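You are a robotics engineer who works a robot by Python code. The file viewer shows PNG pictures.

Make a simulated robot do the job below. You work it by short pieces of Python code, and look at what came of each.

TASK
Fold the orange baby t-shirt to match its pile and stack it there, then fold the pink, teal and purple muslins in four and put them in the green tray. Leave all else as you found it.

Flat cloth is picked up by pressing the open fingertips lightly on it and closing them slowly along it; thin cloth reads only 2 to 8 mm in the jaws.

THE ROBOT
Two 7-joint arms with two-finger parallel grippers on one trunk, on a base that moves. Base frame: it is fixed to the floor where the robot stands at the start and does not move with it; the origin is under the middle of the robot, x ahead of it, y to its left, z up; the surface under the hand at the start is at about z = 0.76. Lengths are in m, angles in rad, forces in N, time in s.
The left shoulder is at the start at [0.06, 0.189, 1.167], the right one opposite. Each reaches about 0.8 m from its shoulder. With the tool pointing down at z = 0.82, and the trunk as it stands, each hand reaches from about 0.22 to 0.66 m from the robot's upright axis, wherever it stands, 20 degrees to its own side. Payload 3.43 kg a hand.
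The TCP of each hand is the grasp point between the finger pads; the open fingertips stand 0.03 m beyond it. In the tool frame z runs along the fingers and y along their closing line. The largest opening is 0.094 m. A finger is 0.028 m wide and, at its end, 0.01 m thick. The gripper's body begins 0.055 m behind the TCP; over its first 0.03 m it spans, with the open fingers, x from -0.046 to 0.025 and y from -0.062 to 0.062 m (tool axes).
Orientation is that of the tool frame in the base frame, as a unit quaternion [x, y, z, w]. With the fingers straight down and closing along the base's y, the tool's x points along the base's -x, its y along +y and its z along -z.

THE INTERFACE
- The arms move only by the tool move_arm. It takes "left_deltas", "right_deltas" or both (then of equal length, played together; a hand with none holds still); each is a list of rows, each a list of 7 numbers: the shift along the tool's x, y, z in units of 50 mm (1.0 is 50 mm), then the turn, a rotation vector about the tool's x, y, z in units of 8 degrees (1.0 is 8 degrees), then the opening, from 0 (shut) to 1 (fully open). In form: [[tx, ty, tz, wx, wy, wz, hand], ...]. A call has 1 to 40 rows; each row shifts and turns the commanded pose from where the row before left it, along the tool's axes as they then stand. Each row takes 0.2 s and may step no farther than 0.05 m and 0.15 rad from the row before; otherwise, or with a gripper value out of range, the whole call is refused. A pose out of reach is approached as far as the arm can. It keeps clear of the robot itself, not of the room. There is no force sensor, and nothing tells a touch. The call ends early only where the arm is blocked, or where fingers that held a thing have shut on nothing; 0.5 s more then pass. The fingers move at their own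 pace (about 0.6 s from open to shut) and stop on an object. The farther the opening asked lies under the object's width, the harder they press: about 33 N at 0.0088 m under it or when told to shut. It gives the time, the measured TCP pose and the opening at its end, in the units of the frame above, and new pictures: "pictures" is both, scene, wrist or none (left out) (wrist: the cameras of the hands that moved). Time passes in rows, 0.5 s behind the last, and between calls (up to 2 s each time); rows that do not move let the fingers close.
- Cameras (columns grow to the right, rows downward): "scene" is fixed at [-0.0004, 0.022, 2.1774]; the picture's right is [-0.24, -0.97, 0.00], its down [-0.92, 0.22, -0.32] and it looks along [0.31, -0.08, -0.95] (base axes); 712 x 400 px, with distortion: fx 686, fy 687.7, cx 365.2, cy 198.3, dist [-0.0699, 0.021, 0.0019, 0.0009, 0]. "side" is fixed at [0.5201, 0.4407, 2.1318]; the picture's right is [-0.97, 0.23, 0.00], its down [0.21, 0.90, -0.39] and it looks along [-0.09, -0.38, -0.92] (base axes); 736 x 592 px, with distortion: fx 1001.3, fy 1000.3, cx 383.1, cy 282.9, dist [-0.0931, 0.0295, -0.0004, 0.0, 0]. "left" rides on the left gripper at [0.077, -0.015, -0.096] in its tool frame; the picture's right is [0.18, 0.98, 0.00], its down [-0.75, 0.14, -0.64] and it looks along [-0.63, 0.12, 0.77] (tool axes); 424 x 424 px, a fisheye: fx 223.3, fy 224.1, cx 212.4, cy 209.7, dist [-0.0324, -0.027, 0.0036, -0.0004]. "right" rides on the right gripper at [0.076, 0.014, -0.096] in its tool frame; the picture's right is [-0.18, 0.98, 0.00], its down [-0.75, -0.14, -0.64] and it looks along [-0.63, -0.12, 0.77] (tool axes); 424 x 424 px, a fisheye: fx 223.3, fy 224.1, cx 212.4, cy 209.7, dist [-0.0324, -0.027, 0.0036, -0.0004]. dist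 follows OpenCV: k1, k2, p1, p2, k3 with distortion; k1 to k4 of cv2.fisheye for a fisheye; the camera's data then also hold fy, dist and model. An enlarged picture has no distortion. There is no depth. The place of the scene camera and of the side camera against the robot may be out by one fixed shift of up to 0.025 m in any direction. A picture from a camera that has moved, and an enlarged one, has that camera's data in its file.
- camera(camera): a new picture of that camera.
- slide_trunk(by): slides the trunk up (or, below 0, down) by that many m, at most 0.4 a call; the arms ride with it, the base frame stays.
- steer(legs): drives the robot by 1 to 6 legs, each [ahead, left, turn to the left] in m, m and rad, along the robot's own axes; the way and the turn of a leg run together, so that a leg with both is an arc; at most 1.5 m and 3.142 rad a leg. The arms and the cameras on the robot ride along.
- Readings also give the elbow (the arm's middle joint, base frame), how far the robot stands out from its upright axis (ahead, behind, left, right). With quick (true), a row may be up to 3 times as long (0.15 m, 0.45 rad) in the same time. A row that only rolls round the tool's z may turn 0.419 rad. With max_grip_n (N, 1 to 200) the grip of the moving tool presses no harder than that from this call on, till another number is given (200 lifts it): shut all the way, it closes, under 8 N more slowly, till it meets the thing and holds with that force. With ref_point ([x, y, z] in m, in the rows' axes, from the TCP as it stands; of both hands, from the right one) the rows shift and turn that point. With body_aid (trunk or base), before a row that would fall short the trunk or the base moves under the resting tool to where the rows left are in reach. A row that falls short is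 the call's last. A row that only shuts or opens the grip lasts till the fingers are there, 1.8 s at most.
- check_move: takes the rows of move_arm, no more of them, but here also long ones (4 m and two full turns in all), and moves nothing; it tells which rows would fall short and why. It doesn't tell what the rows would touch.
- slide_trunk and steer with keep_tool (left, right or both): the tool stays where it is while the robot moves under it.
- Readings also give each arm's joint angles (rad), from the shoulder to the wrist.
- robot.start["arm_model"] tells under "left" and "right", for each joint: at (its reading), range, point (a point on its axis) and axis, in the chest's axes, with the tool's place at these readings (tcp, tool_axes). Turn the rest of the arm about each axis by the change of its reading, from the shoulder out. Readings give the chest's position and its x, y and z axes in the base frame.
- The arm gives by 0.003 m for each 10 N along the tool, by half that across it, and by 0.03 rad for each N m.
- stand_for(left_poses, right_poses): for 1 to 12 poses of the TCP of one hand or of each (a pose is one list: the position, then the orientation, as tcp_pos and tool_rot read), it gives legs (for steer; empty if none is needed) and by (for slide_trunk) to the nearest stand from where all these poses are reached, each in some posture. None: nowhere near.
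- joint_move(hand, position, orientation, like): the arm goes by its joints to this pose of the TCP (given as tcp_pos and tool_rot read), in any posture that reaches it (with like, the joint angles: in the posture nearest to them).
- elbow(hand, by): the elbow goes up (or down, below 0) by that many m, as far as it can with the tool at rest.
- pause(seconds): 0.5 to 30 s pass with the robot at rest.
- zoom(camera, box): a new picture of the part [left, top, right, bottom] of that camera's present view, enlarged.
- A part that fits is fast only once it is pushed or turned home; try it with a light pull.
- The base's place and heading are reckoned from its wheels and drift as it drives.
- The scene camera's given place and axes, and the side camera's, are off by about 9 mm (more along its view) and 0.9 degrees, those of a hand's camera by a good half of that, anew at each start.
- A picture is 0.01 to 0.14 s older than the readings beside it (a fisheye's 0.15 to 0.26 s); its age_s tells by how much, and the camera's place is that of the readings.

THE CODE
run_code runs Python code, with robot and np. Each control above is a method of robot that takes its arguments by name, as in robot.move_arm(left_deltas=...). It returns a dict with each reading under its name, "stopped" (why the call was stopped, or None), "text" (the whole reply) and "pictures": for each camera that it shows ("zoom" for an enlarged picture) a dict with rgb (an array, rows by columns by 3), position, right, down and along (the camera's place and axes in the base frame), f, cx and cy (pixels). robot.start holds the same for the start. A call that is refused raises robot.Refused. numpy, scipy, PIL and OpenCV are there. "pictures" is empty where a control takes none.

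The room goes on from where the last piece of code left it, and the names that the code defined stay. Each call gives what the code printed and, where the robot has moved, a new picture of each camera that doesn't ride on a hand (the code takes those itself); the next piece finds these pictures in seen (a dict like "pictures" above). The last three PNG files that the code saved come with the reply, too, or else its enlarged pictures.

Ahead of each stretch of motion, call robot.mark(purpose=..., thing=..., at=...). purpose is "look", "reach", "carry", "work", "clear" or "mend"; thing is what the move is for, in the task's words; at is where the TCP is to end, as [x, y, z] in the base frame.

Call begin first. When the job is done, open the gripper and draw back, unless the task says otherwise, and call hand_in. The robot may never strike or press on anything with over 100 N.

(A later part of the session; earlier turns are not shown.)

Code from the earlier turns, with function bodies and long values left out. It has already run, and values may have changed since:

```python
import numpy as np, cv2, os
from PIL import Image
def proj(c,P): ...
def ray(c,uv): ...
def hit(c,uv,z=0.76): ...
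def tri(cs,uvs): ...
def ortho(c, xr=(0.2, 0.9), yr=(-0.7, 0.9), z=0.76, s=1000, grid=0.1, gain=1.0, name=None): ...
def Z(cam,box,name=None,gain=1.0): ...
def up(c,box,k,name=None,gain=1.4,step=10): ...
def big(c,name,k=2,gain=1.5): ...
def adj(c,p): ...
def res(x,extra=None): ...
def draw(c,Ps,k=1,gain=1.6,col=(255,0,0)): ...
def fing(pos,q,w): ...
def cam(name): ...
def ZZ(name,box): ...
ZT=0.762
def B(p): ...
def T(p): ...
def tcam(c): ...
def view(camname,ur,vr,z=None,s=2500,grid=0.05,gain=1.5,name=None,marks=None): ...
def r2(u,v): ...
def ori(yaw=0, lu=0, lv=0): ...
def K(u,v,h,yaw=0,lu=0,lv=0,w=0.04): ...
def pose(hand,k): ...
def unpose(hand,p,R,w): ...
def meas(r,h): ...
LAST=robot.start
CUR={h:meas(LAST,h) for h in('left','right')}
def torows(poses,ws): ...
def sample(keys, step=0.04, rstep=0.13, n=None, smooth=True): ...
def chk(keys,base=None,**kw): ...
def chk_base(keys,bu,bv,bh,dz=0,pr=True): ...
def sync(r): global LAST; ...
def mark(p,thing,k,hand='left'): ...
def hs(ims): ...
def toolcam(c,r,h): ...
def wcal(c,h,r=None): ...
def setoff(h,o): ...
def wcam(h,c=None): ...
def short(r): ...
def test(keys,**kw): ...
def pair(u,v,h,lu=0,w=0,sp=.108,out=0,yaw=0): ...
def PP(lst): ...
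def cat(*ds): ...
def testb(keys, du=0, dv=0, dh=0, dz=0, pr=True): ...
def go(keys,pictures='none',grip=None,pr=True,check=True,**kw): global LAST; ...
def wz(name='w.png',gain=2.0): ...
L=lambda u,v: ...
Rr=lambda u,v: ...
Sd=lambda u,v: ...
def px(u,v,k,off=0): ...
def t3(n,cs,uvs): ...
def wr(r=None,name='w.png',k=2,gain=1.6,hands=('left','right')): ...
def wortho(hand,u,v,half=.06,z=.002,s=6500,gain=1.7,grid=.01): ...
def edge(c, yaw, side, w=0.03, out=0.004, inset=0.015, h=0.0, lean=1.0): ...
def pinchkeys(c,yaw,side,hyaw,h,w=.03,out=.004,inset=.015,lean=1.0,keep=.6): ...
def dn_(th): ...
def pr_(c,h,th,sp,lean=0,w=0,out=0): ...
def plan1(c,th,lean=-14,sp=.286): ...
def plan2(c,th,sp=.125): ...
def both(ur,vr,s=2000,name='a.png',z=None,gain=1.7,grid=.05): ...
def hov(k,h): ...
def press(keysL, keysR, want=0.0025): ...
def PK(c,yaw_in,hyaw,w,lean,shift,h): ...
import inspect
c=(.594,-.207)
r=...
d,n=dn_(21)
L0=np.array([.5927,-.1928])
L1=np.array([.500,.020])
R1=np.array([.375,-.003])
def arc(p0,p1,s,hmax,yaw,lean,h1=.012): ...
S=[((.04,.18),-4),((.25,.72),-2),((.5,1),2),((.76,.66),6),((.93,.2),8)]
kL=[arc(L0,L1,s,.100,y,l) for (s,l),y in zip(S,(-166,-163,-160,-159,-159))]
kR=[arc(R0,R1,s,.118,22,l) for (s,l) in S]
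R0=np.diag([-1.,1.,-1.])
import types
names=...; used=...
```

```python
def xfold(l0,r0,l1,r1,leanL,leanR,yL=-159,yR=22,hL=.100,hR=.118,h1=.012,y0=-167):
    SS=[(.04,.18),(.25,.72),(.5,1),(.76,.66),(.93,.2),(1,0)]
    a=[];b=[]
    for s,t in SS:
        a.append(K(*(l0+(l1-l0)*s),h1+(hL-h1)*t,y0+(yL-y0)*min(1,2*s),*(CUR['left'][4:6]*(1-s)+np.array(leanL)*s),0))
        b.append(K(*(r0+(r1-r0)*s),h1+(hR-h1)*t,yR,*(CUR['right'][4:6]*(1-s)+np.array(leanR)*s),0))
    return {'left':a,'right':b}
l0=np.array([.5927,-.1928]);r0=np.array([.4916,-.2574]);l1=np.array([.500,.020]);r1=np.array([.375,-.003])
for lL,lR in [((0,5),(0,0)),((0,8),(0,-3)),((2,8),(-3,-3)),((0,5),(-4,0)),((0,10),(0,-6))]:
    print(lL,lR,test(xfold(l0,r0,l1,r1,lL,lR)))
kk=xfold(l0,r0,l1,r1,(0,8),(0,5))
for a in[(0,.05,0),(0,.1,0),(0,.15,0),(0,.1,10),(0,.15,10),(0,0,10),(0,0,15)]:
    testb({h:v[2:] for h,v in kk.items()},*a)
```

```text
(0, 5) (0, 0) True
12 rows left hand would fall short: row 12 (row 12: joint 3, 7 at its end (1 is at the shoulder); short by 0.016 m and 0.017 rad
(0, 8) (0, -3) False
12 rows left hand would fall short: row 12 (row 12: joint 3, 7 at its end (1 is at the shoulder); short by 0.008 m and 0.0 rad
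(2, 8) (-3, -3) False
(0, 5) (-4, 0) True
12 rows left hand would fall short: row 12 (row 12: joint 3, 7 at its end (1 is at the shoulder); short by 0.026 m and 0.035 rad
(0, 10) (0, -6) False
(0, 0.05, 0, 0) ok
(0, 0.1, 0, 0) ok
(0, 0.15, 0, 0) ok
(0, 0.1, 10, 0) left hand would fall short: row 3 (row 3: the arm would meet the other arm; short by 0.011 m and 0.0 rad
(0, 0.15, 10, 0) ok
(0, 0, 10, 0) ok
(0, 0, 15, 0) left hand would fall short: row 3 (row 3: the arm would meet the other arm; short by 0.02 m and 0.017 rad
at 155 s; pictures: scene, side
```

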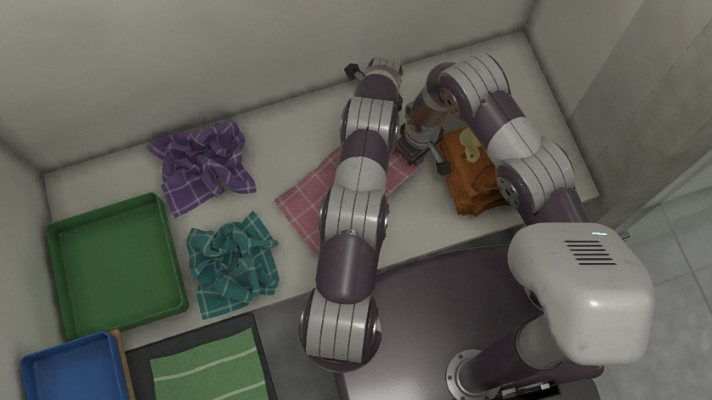

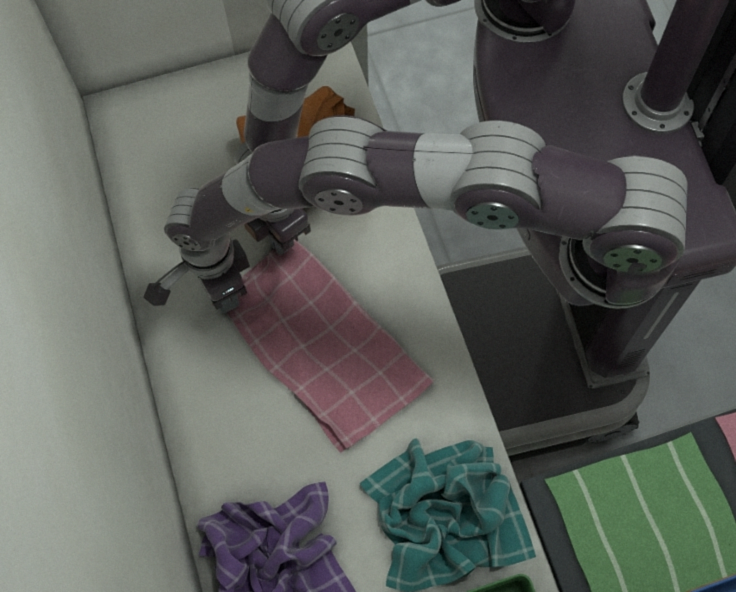

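```python
kk=xfold(l0,r0,l1,r1,(0,4),(-2,0),yL=-156)
print(test(kk))
mark('work','pink muslin',kk['left'][-1])
r=go({h:v[:5] for h,v in kk.items()},step=.025,pictures='wrist')
print(r['left_grip_width'],r['right_grip_width'])
wr(r);both((.30,.66),(-.25,.15),s=1800)
```

```text
True
left 17 rows; meas [   0.5066    0.0061    0.0292 -155.8763    0.2638    3.2973    0.0035] err mm [ 0.1  1.  -0.4]
right 17 rows; meas [ 0.3835 -0.0202  0.033  21.7603 -1.7676  0.2061  0.0023] err mm [ 0.4  0.7 -0.2]
0.0035 0.0023
at 159 s; pictures: scene, side, w.png, a.png
```

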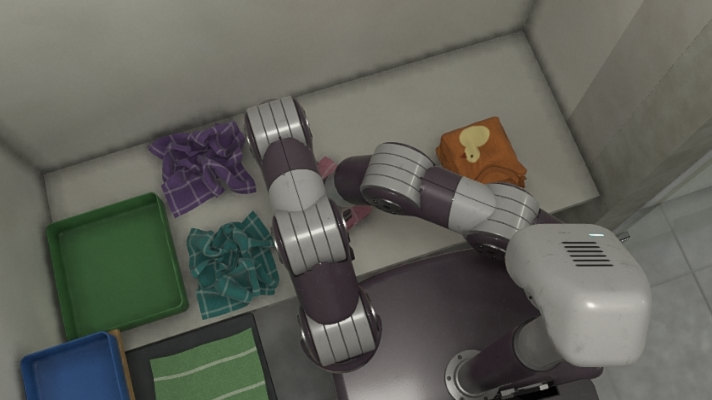

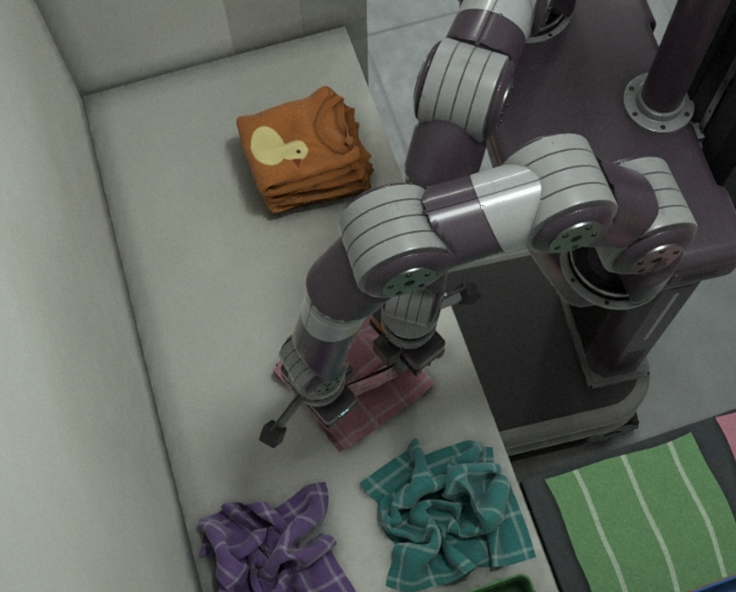

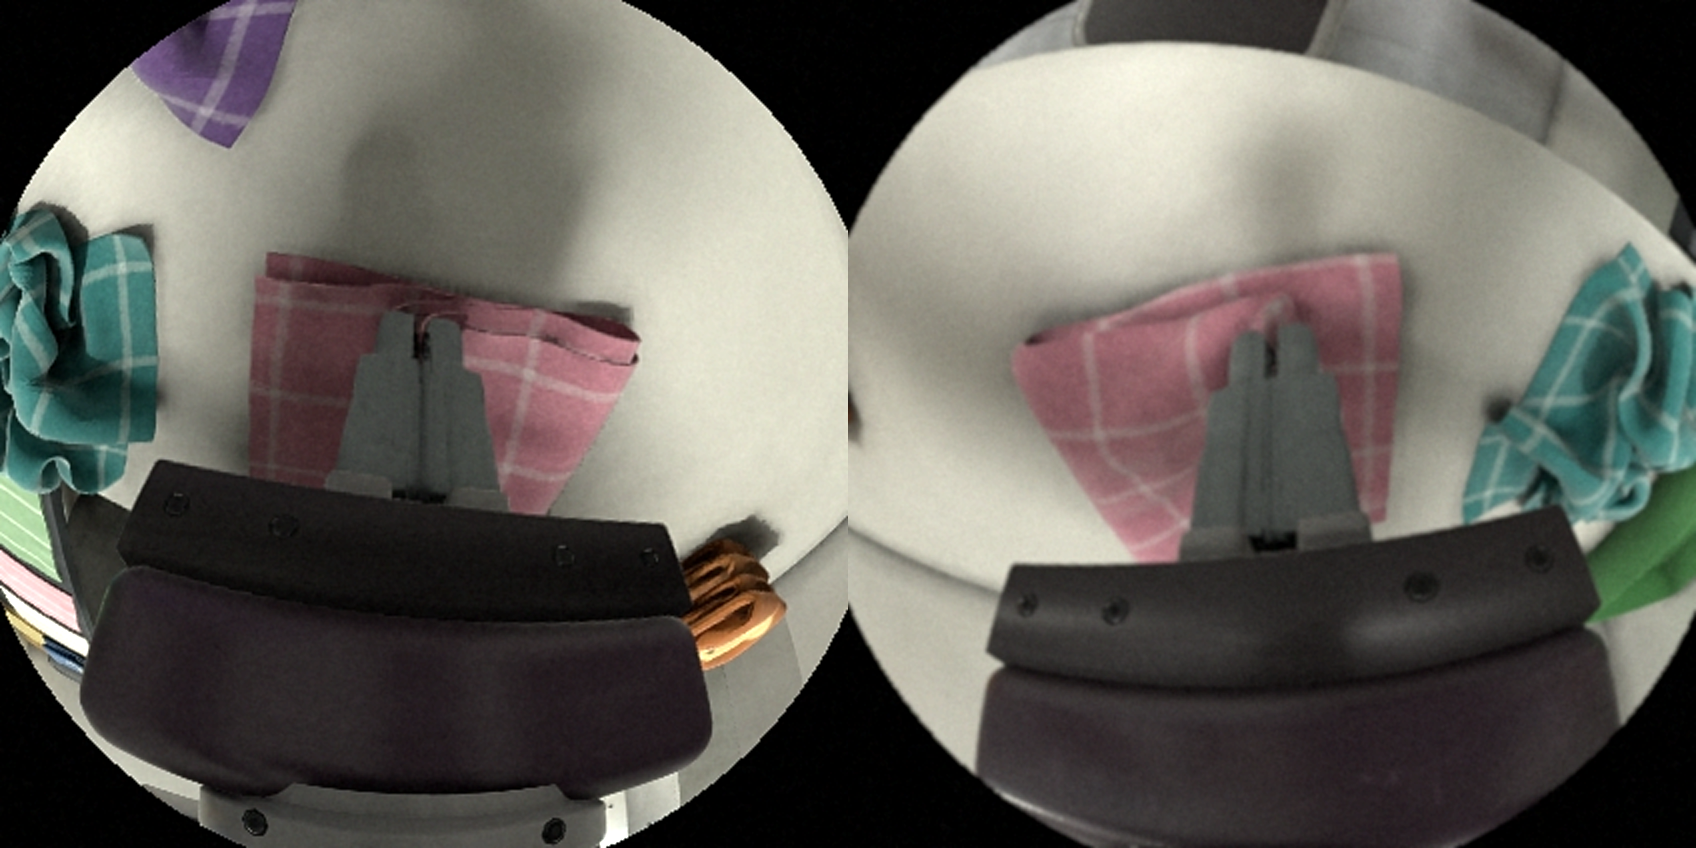

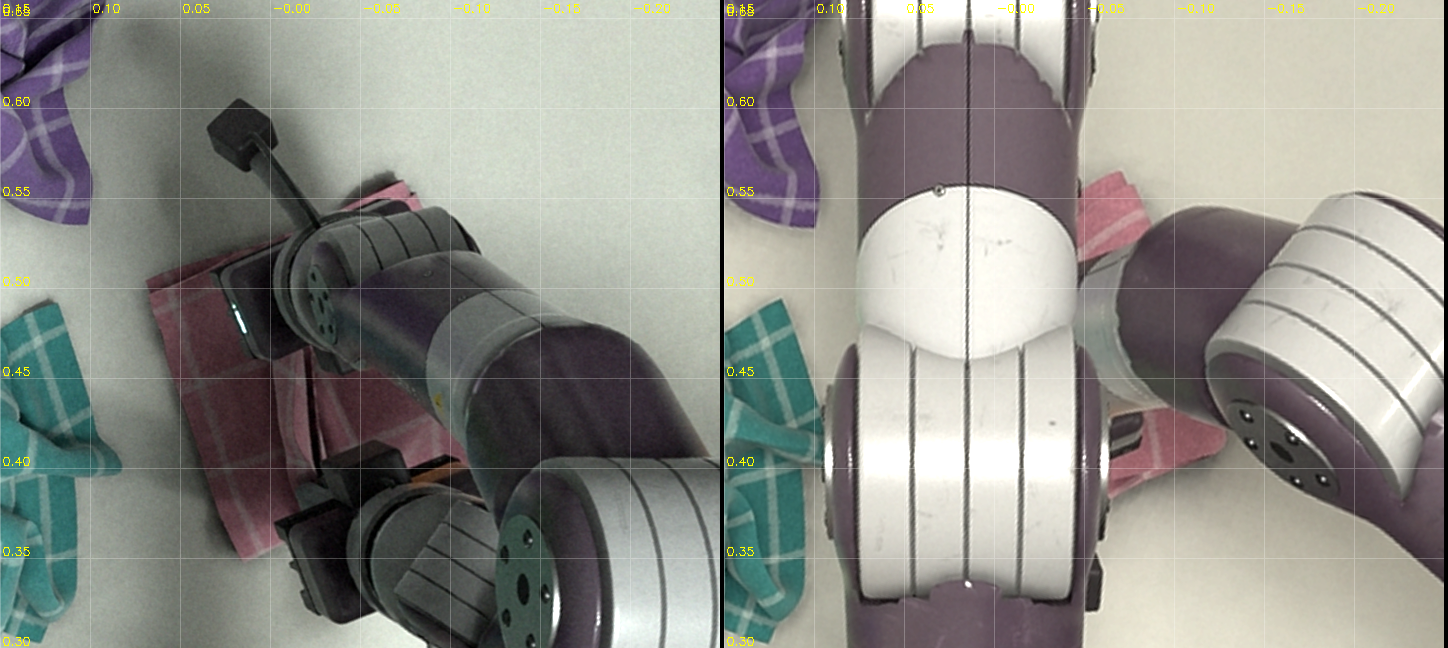

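```python
Image.fromarray(hs([wortho('left',.52,.01,.08,z=.003,s=4500),wortho('right',.37,-.03,.08,z=.003,s=4500)])).save('a.png')
wz()
im,_=view('side',(.33,.56),(-.08,.10),s=4000,gain=2.2,name='b.png',grid=.02)
```

```text
at 159 s; pictures: a.png, w.png, b.png
```

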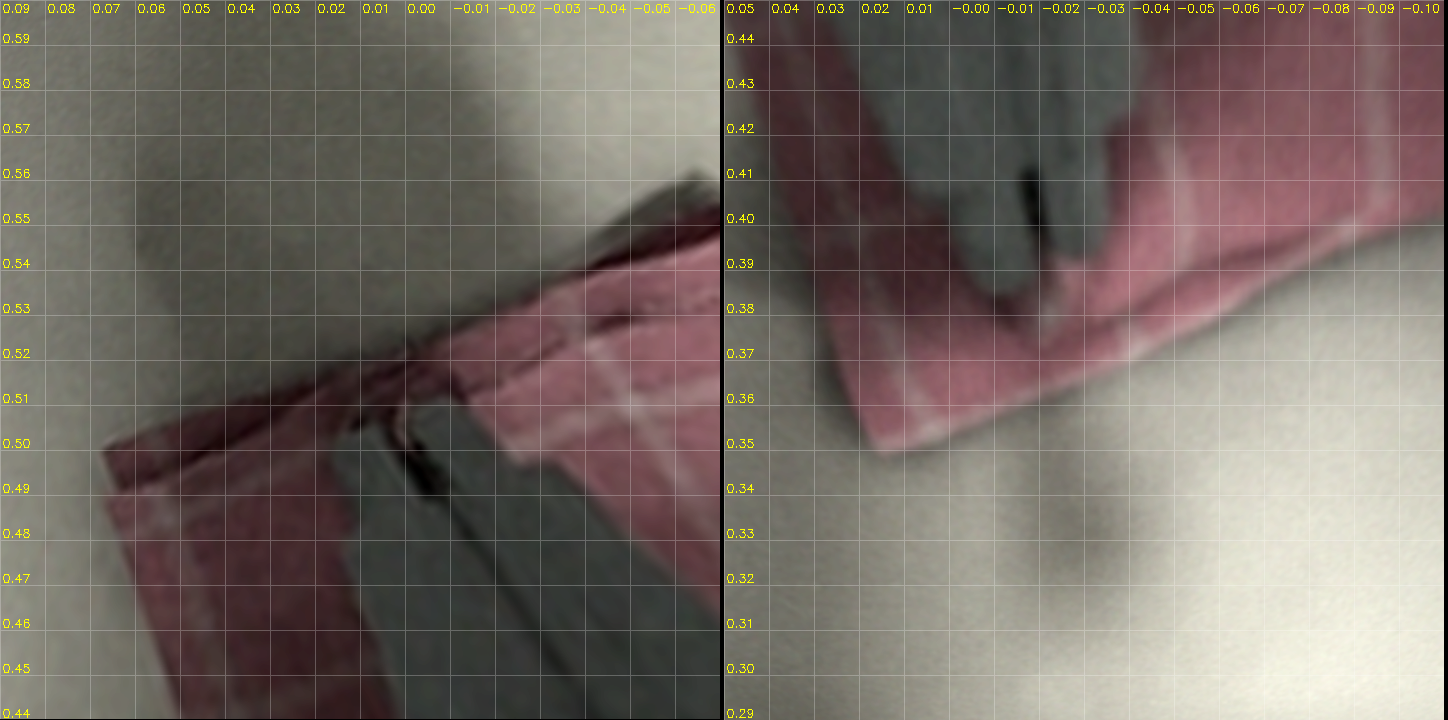

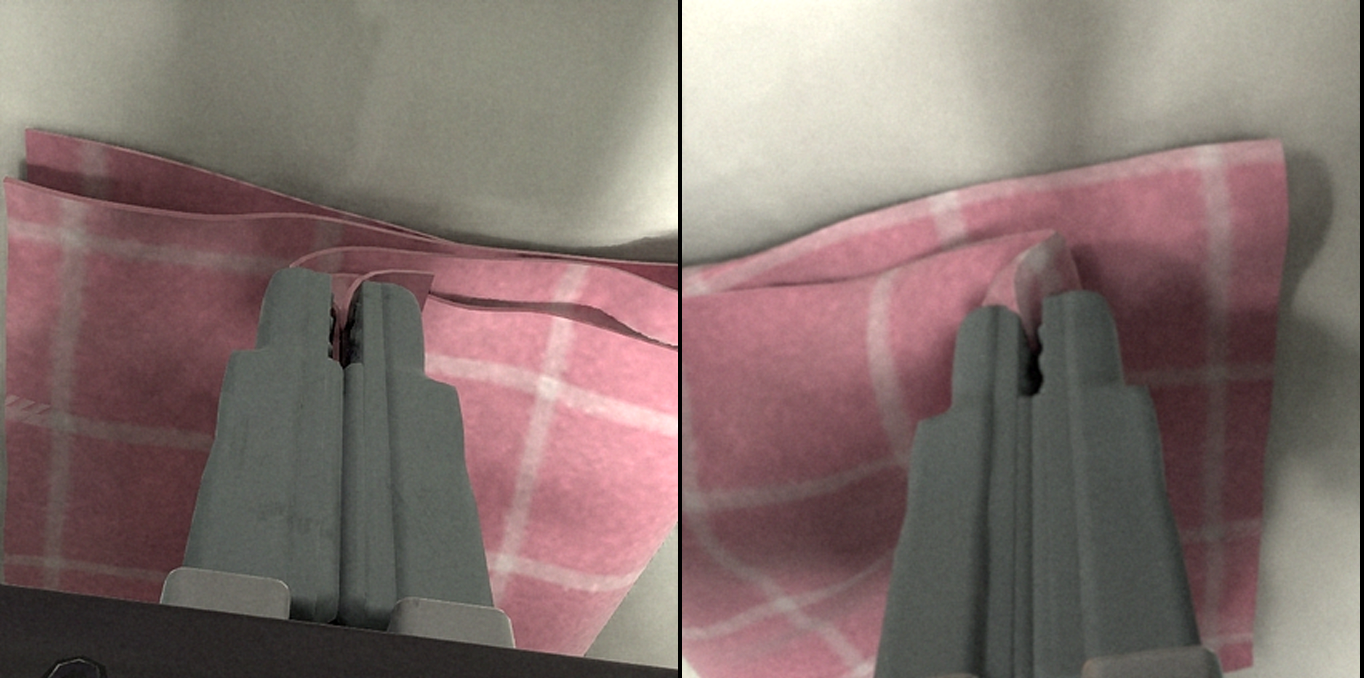

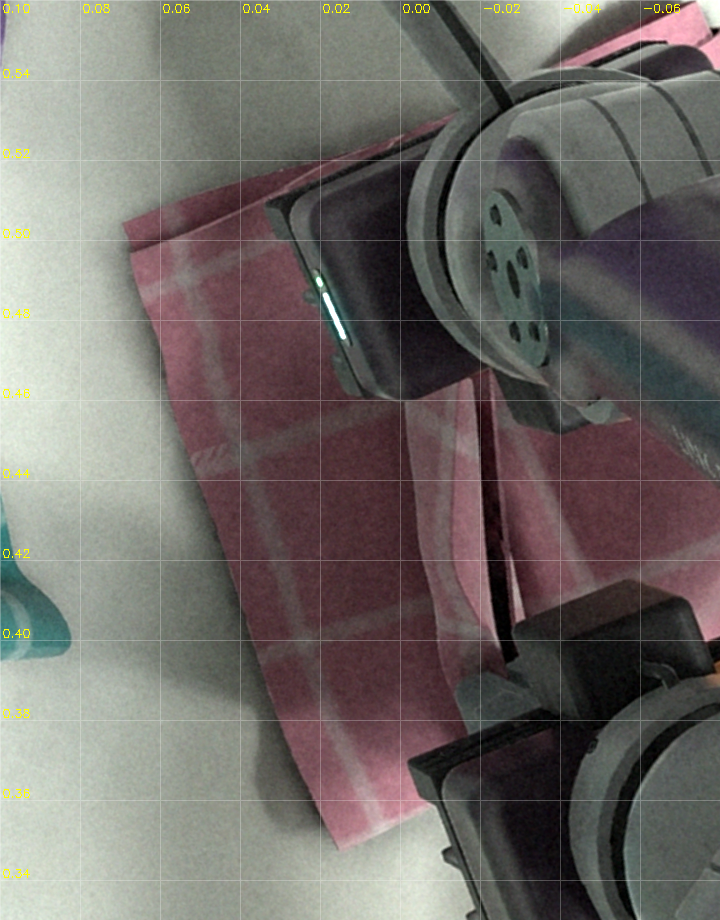

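```python
d,n=dn_(21)
l1=np.array([.497,.019]);r1=np.array([.378,-.002])
kl=[K(*l1,.012,-156,0,4,0),K(*(l1+.012*n),.014,-156,0,4,.036),K(*(l1+.04*n),.045,-155,0,2,.05),K(*(l1+.035*n),.09,-155,0,0,.05),K(.50,-.03,.11,-157,0,0,.05),K(.485,-.095,.075,-159,0,0,.05)]
kr=[K(*r1,.012,22,-2,0,0),K(*(r1+.008*n),.014,22,-2,0,.03),K(*(r1+.02*n),.045,22,-2,-3,.035),K(.365,-.02,.095,22,-2,-3,.035),K(.365,-.14,.15,30,0,0,.035),K(.375,-.25,.17,40,0,0,.035)]
ks={'left':kl,'right':kr}
print(test(ks,n=[3,3,3,0,0,0]))
```

```text
True
at 159 s; pictures: scene, side
```

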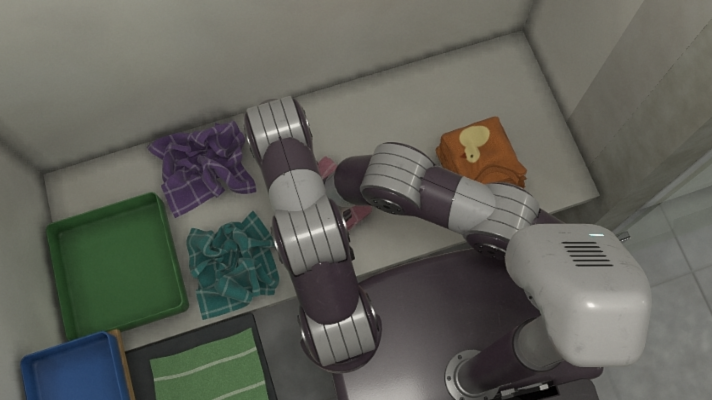

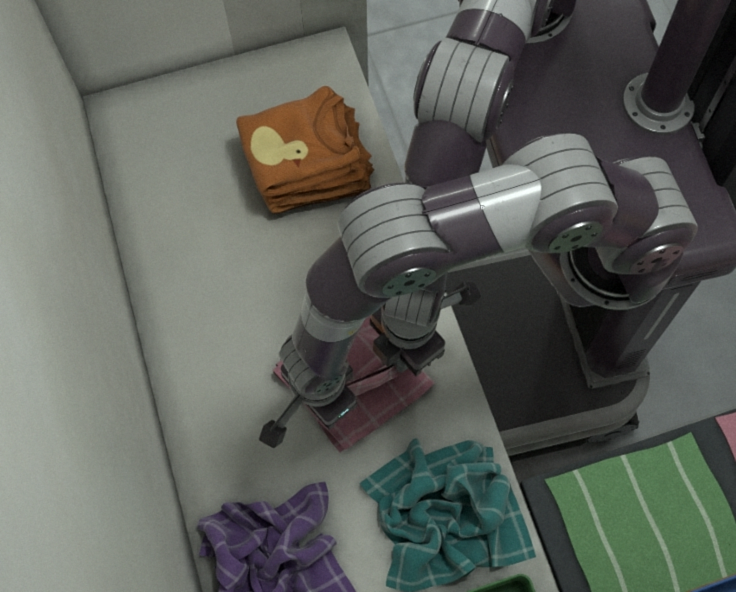

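```python
mark('work','pink muslin',kl[0])
r=go({'left':kl[:1],'right':kr[:1]},n=[3])
mark('clear','pink muslin',kl[2])
r=go({'left':kl[1:3],'right':kr[1:3]},n=[3,3],pictures='wrist')
wr(r);im,_=view('side',(.33,.58),(-.14,.10),s=3500,gain=2.2,name='b.png',grid=.02)
```

```text
left 3 rows; meas [   0.4981    0.0206    0.0132 -155.8763    0.2449    4.1069    0.0039] err mm [1.1 1.6 1.2]
right 3 rows; meas [ 0.3779 -0.001   0.0118 21.7603 -1.7841  0.3196  0.0023] err mm [-0.1  1.  -0.2]
left 6 rows; meas [   0.4834    0.0564    0.0446 -155.2929   -0.2365    2.0523    0.0507] err mm [ 0.7  0.1 -0.4]
right 6 rows; meas [ 0.371   0.0176  0.0448 21.7603 -1.7918 -2.8088  0.0343] err mm [ 0.1  0.9 -0.2]
at 162 s; pictures: scene, side, w.png, b.png
```

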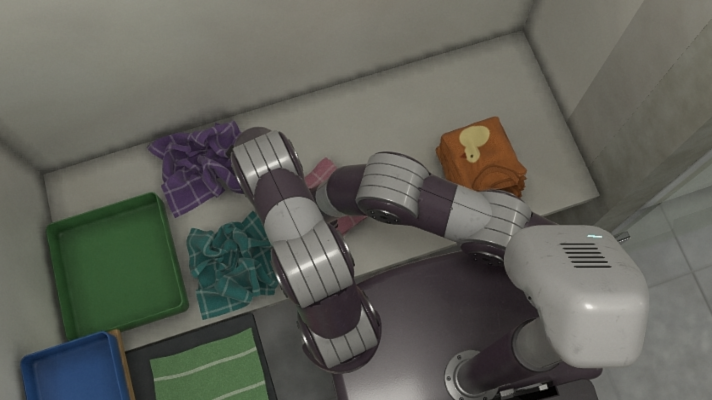

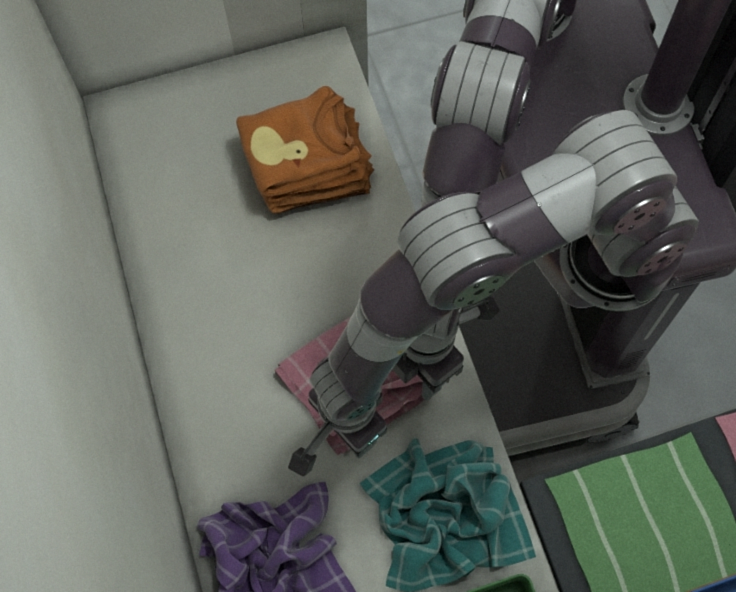

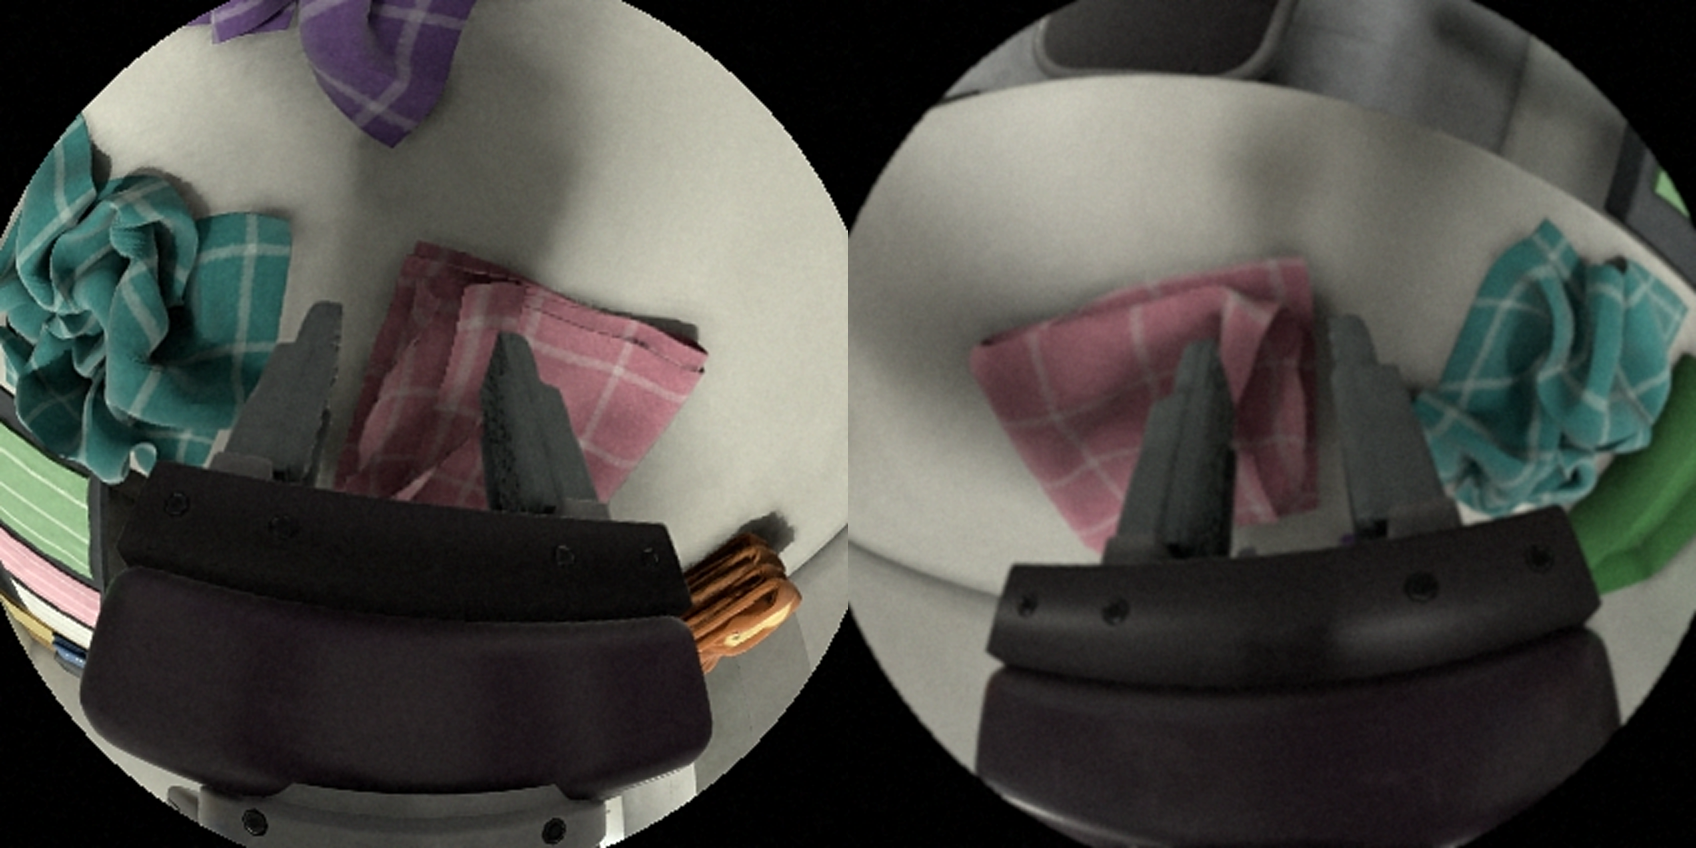

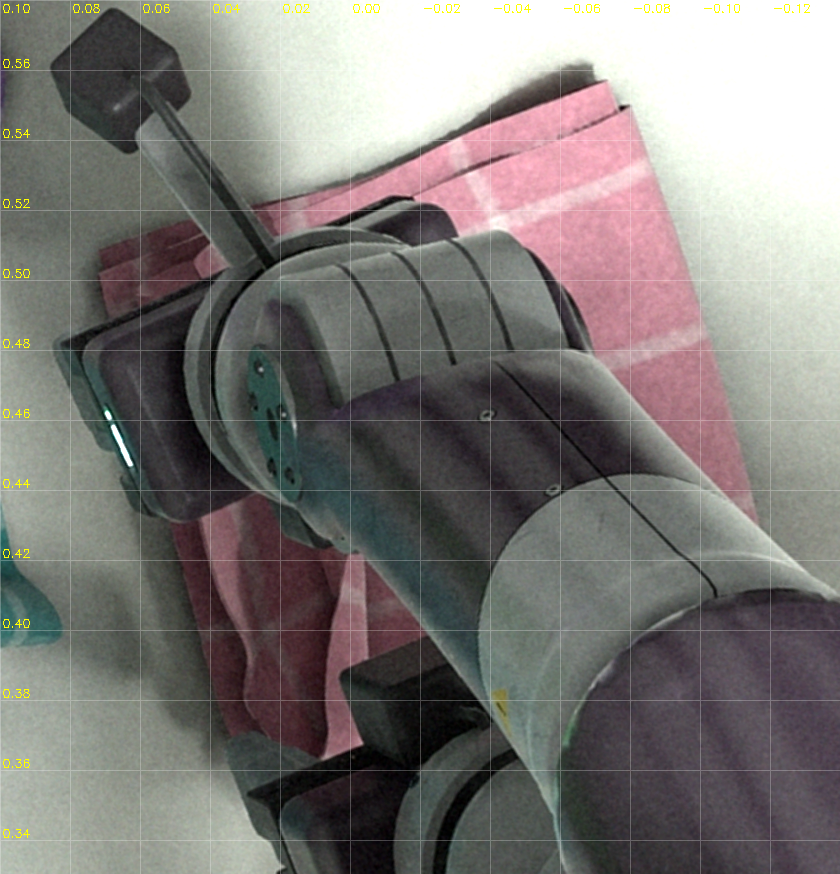

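```python
Image.fromarray(hs([big(Z('left',[150,100,330,280]),None,2,2.0),big(Z('right',[130,110,300,280]),None,2,2.0)])).save('w.png')
Image.fromarray(big(Z('side',[320,350,450,455]),None,1.5,2.6)).save('b.png')
```

```text
at 162 s; pictures: w.png, b.png
```

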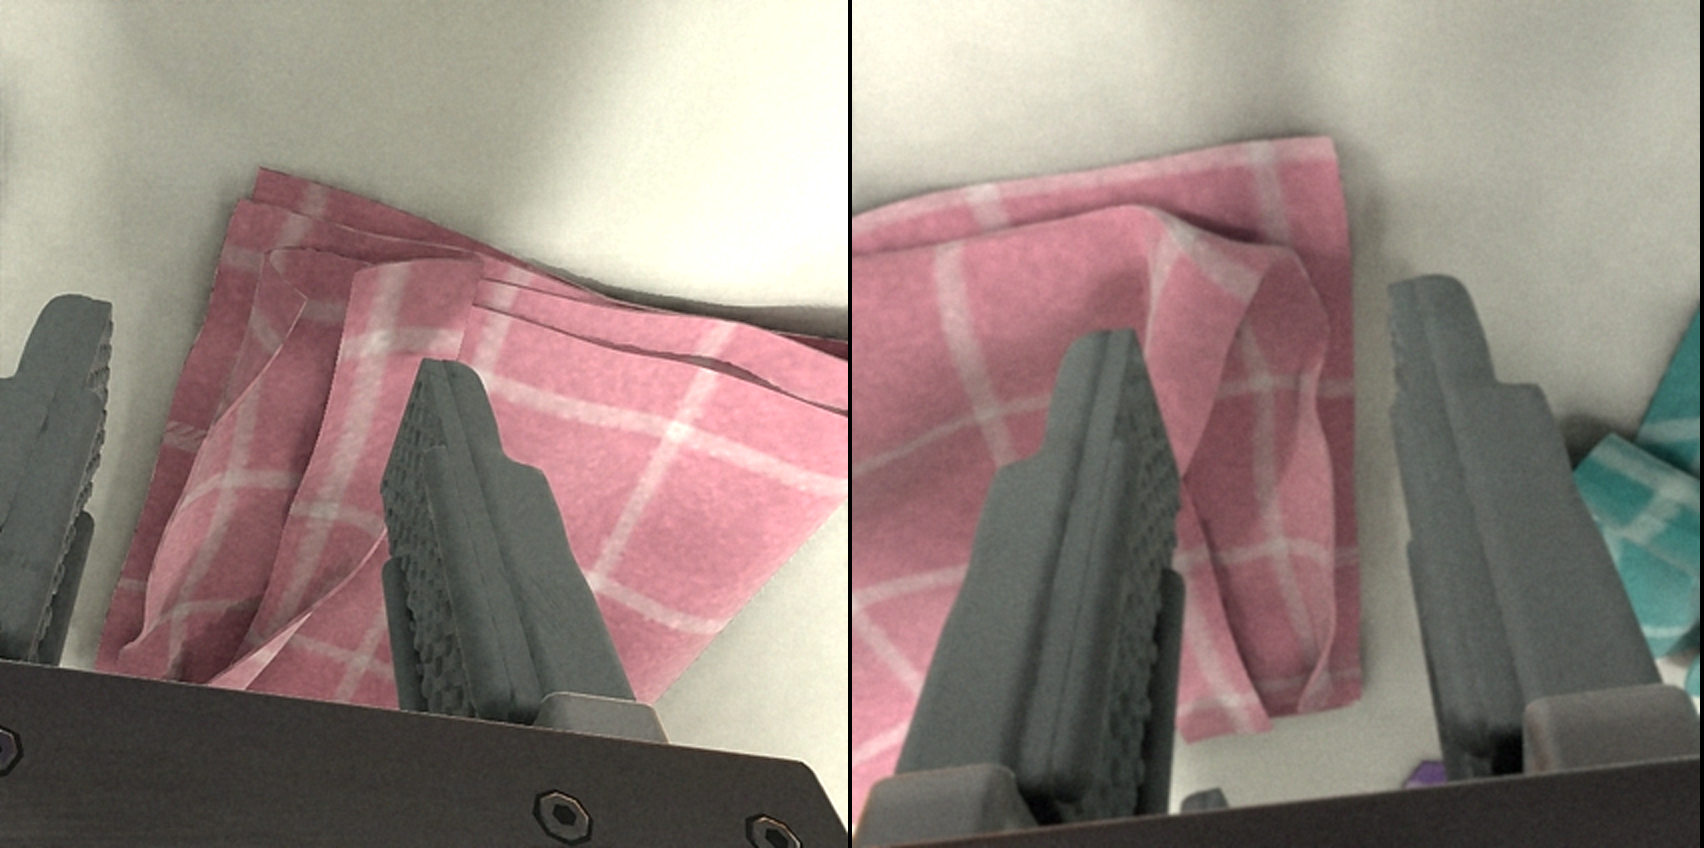

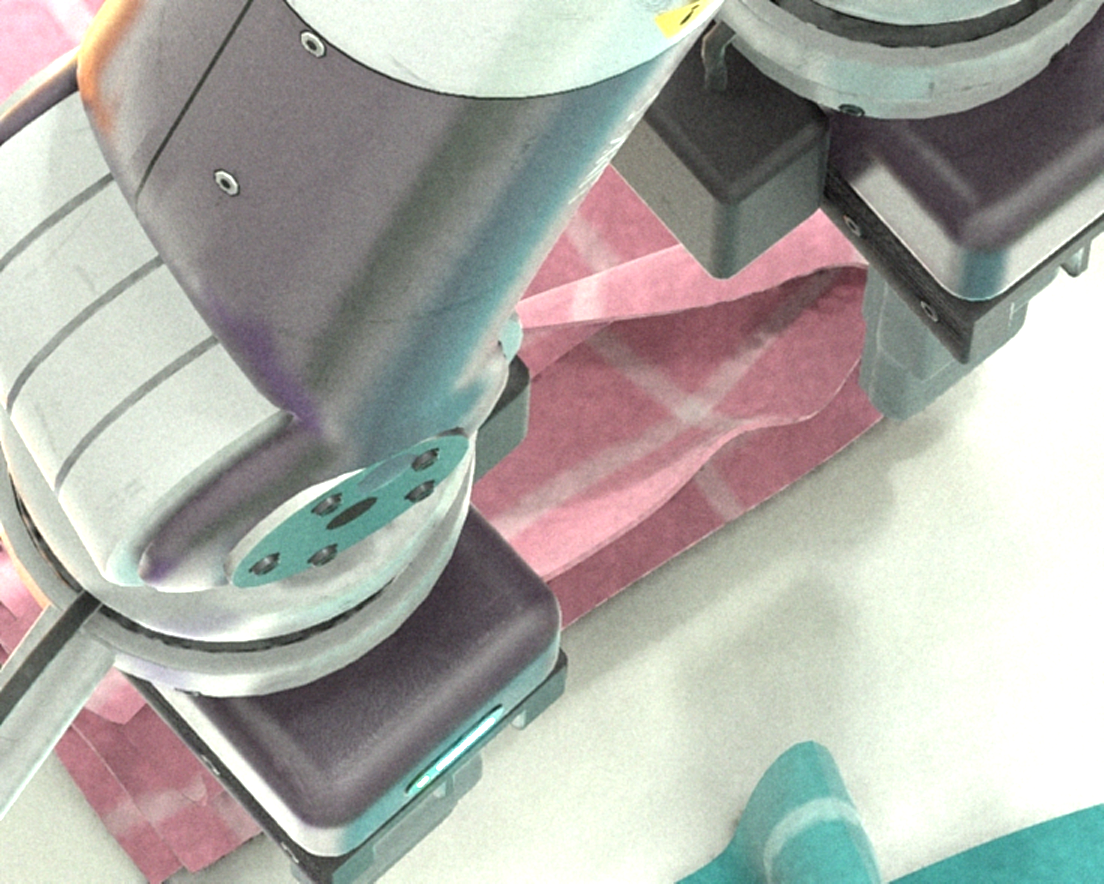

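```python
zl=wcam('left',Z('left',[150,100,330,280]));zr=wcam('right',Z('right',[130,110,300,280]));zs=ZZ('side',[320,350,450,455])
print(zl['rgb'].shape,zr['rgb'].shape,zs['rgb'].shape)
t3('flap far corner',[zl,zr],[(483/2,262/2),((1190-852)/2,742/2)])
t3('L1 far corner',[zl,zr],[(261/2,168/2),((1361-852)/2,697/2)])
t3('L3 far corner',[zl,zr],[(305/2,295/2),((1312-852)/2,680/2)])
t3('flap fold far',[zl,zr],[(357/2,269/2),((1272-852)/2,728/2)])
t3('flap edge at line',[zs,zr],[(585/1.5,316/1.5),((1170-852)/2,420/2)])
t3('flap edge at line',[zs,zl],[(585/1.5,316/1.5),(270/2,652/2)])
t3('L3 edge at line',[zs,zr],[(730/1.5,432/1.5),((1312-852)/2,385/2)])
t3('L3 edge at line',[zs,zl],[(730/1.5,432/1.5),(150/2,610/2)])
for nm,p in [('pocket tip',(1268-852,258)),('pocket hinge',(1140-852,208)),('L1 near corner',(1332-852,138))]:
    print(nm,[np.round(hit(zr,(p[0]/2,p[1]/2),ZT+h),4) for h in(.003,.015,.025)])
```

```text
(424, 424, 3) (424, 424, 3) (589, 736, 3)
flap far corner [ 0.5167 -0.0214  0.0102] [0.0005 0.0005]
L1 far corner [0.5076 0.0247 0.0003] [0.0016 0.0016]
L3 far corner [0.492  0.0069 0.0076] [0.0027 0.0027]
flap fold far [0.5043 0.0001 0.0133] [0.0001 0.0001]
flap edge at line [ 0.4141 -0.0167 -0.0098] [0.0156 0.0156]
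flap edge at line [ 0.4202 -0.007   0.0363] [0.0192 0.0192]
L3 edge at line [ 0.4     0.0119 -0.0089] [0.0154 0.0154]
L3 edge at line [0.3965 0.0121 0.0084] [0.0178 0.0178]
pocket tip [array([0.3736, 0.0189, 0.765 ]), array([0.3675, 0.017 , 0.777 ]), array([0.3623, 0.0155, 0.787 ])]
pocket hinge [array([ 0.3682, -0.005 ,  0.765 ]), array([ 0.3624, -0.005 ,  0.777 ]), array([ 0.3576, -0.005 ,  0.787 ])]
L1 near corner [array([0.3502, 0.025 , 0.765 ]), array([0.3458, 0.0227, 0.777 ]), array([0.3422, 0.0208, 0.787 ])]
at 162 s; pictures: 445_zoom.png, 446_zoom.png, 447_zoom.png
```

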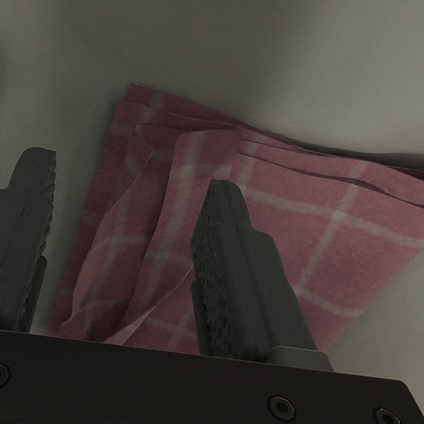

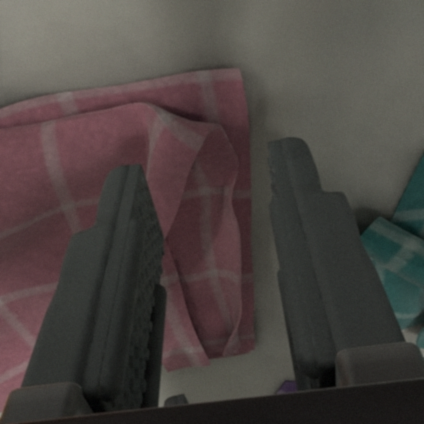

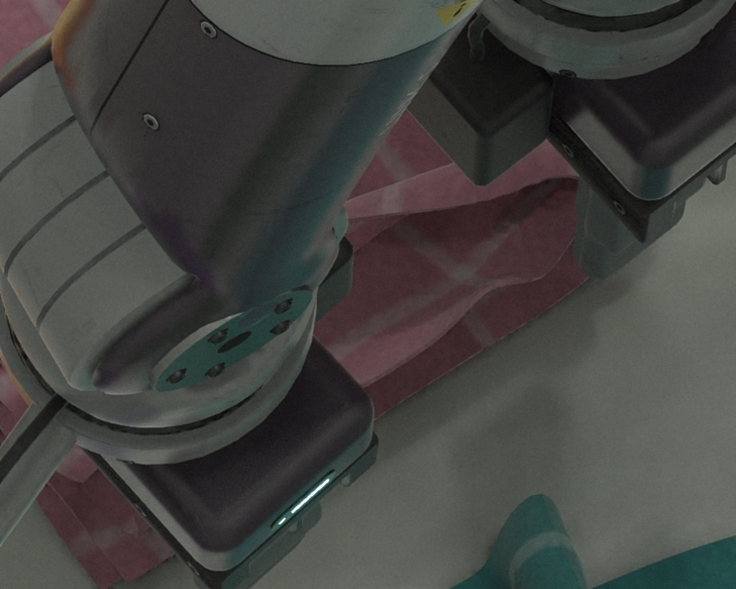

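```python
zl['T']=True;zr['T']=True
t3('flap far corner',[zl,zr],[(483/2,262/2),((1190-852)/2,742/2)])
t3('L1 far corner',[zl,zr],[(261/2,168/2),((1361-852)/2,697/2)])
t3('L3 far corner',[zl,zr],[(305/2,295/2),((1312-852)/2,680/2)])
t3('flap fold far',[zl,zr],[(357/2,269/2),((1272-852)/2,728/2)])
t3('flap edge at line',[zs,zr],[(585/1.5,316/1.5),((1170-852)/2,420/2)])
t3('flap edge at line',[zs,zl],[(585/1.5,316/1.5),(270/2,652/2)])
t3('L3 edge at line',[zs,zr],[(730/1.5,432/1.5),((1312-852)/2,385/2)])
t3('L3 edge at line',[zs,zl],[(730/1.5,432/1.5),(150/2,610/2)])
t3('pocket tip',[zs,zr],[(862/1.5,266/1.5),((1268-852)/2,258/2)])
```

```text
flap far corner [0.5165 0.0255 0.0102] [0.0005 0.0005]
L1 far corner [0.5032 0.0706 0.0003] [0.0016 0.0016]
L3 far corner [0.4893 0.0515 0.0076] [0.0027 0.0027]
flap fold far [0.5022 0.0458 0.0133] [0.0001 0.0001]
flap edge at line [0.4109 0.0048 0.0068] [0.0014 0.0014]
flap edge at line [0.4143 0.0073 0.0275] [0.0022 0.0022]
L3 edge at line [0.3949 0.0312 0.0102] [0.0003 0.0003]
L3 edge at line [0.3952 0.0305 0.0104] [0.0005 0.0005]
pocket tip [0.3655 0.0149 0.0207] [0.0016 0.0016]
at 162 s; pictures: none, as the robot has not moved
```

```python
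def padk(p,s,w,h,yaw,lu=0,lv=0): return K(*(np.array(p)+n*(s+w/2)),h,yaw,lu,lv,w)
pl=(.500,.012);pr=(.397,-.016)
kl=[padk(pl,-.002,.07,.028,-157),padk(pl,0,.07,.0078,-157),padk(pl,.052,.024,.0072,-157),padk(pl,.056,.03,.04,-157)]
kr=[padk(pr,-.004,.066,.032,22,-2,-1),padk(pr,0,.066,.009,22,-2,0),padk(pr,.044,.024,.006,22,-2,0),padk(pr,.046,.03,.04,22,-2,-2)]
ks={'left':kl,'right':kr}
if test(ks,n=[3,3,7,2]):
    mark('mend','pink muslin',kl[2])
    r=go(ks,n=[3,3,7,2],pictures='wrist')
    Image.fromarray(hs([big(Z('left',[150,100,330,280]),None,2,2.0),big(Z('right',[120,110,300,290]),None,2,2.0)])).save('w.png')
```

```text
left 15 rows; meas [   0.4758    0.0787    0.0392 -157.0719   -0.053     0.3397    0.0304] err mm [ 1.2  0.4 -0.8]
right 15 rows; meas [ 0.3755  0.0416  0.0397 22.1215 -2.015  -2.0384  0.0296] err mm [ 0.4  0.7 -0.3]
at 166 s; pictures: scene, side, w.png
```

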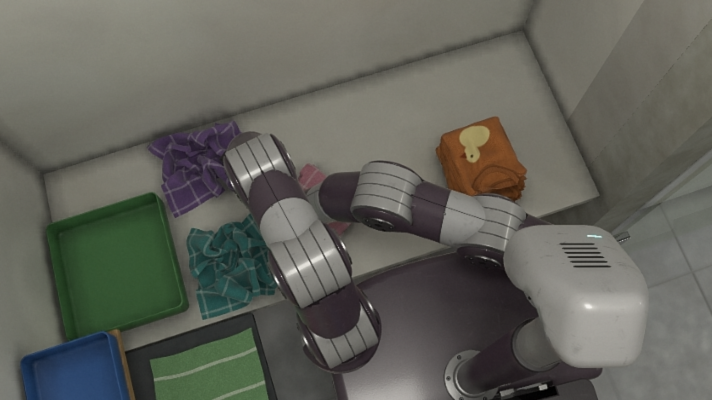

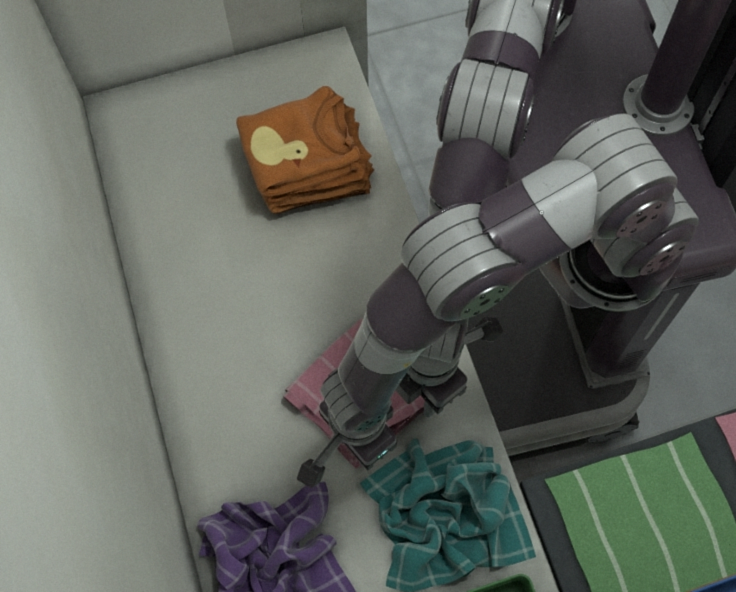

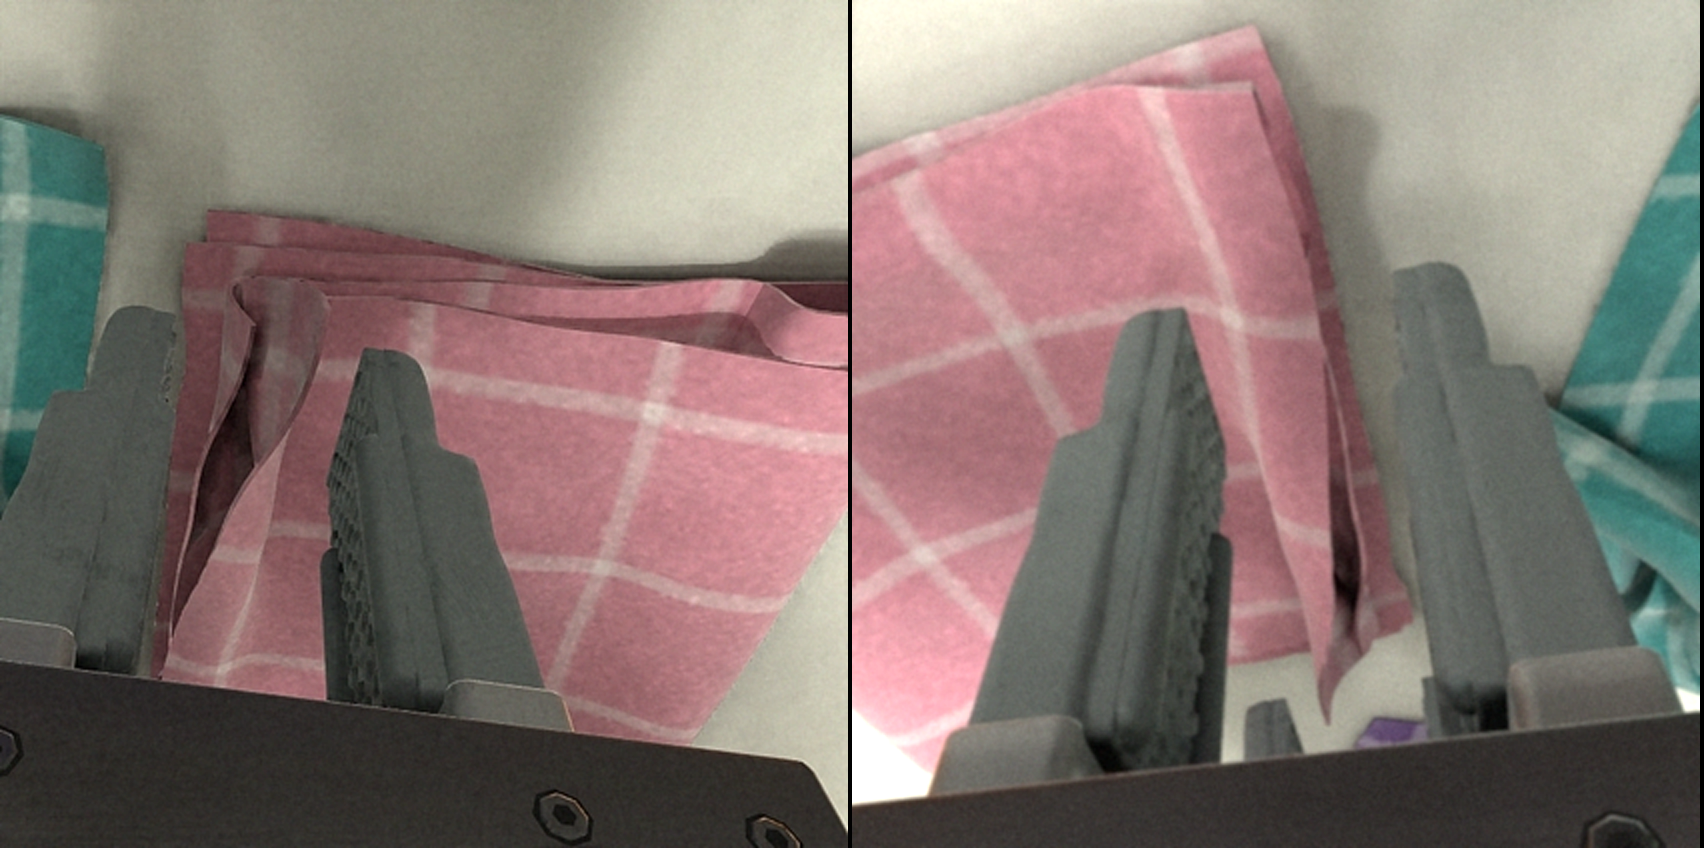

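```python
def wz2(bl,br,gain=2.0,name='w.png'):
    a=Z('left',bl);b=Z('right',br)
    Image.fromarray(hs([big(a,None,2,gain),big(b,None,2,gain)])).save(name)
    a=wcam('left',a);b=wcam('right',b);a['T']=b['T']=True;return a,b
zl,zr=wz2([150,100,330,280],[120,110,300,290])
t3('flap tip',[zl,zr],[(326/2,300/2),((1329-852)/2,724/2)])
t3('L3 tip',[zl,zr],[(254/2,322/2),((1362-852)/2,655/2)])
t3('L1 corner',[zl,zr],[(208/2,210/2),((1412-852)/2,622/2)])
Image.fromarray(hs([wortho('left',.50,.04,.08,z=.003,s=4500),wortho('right',.38,.0,.08,z=.003,s=4500)])).save('a.png')
```

```text
flap tip [0.4932 0.0753 0.0288] [0.0008 0.0008]
L3 tip [0.4781 0.0809 0.0176] [0.0005 0.0005]
L1 corner [ 0.485   0.0975 -0.0004] [0.0007 0.0007]
at 166 s; pictures: w.png, a.png
```

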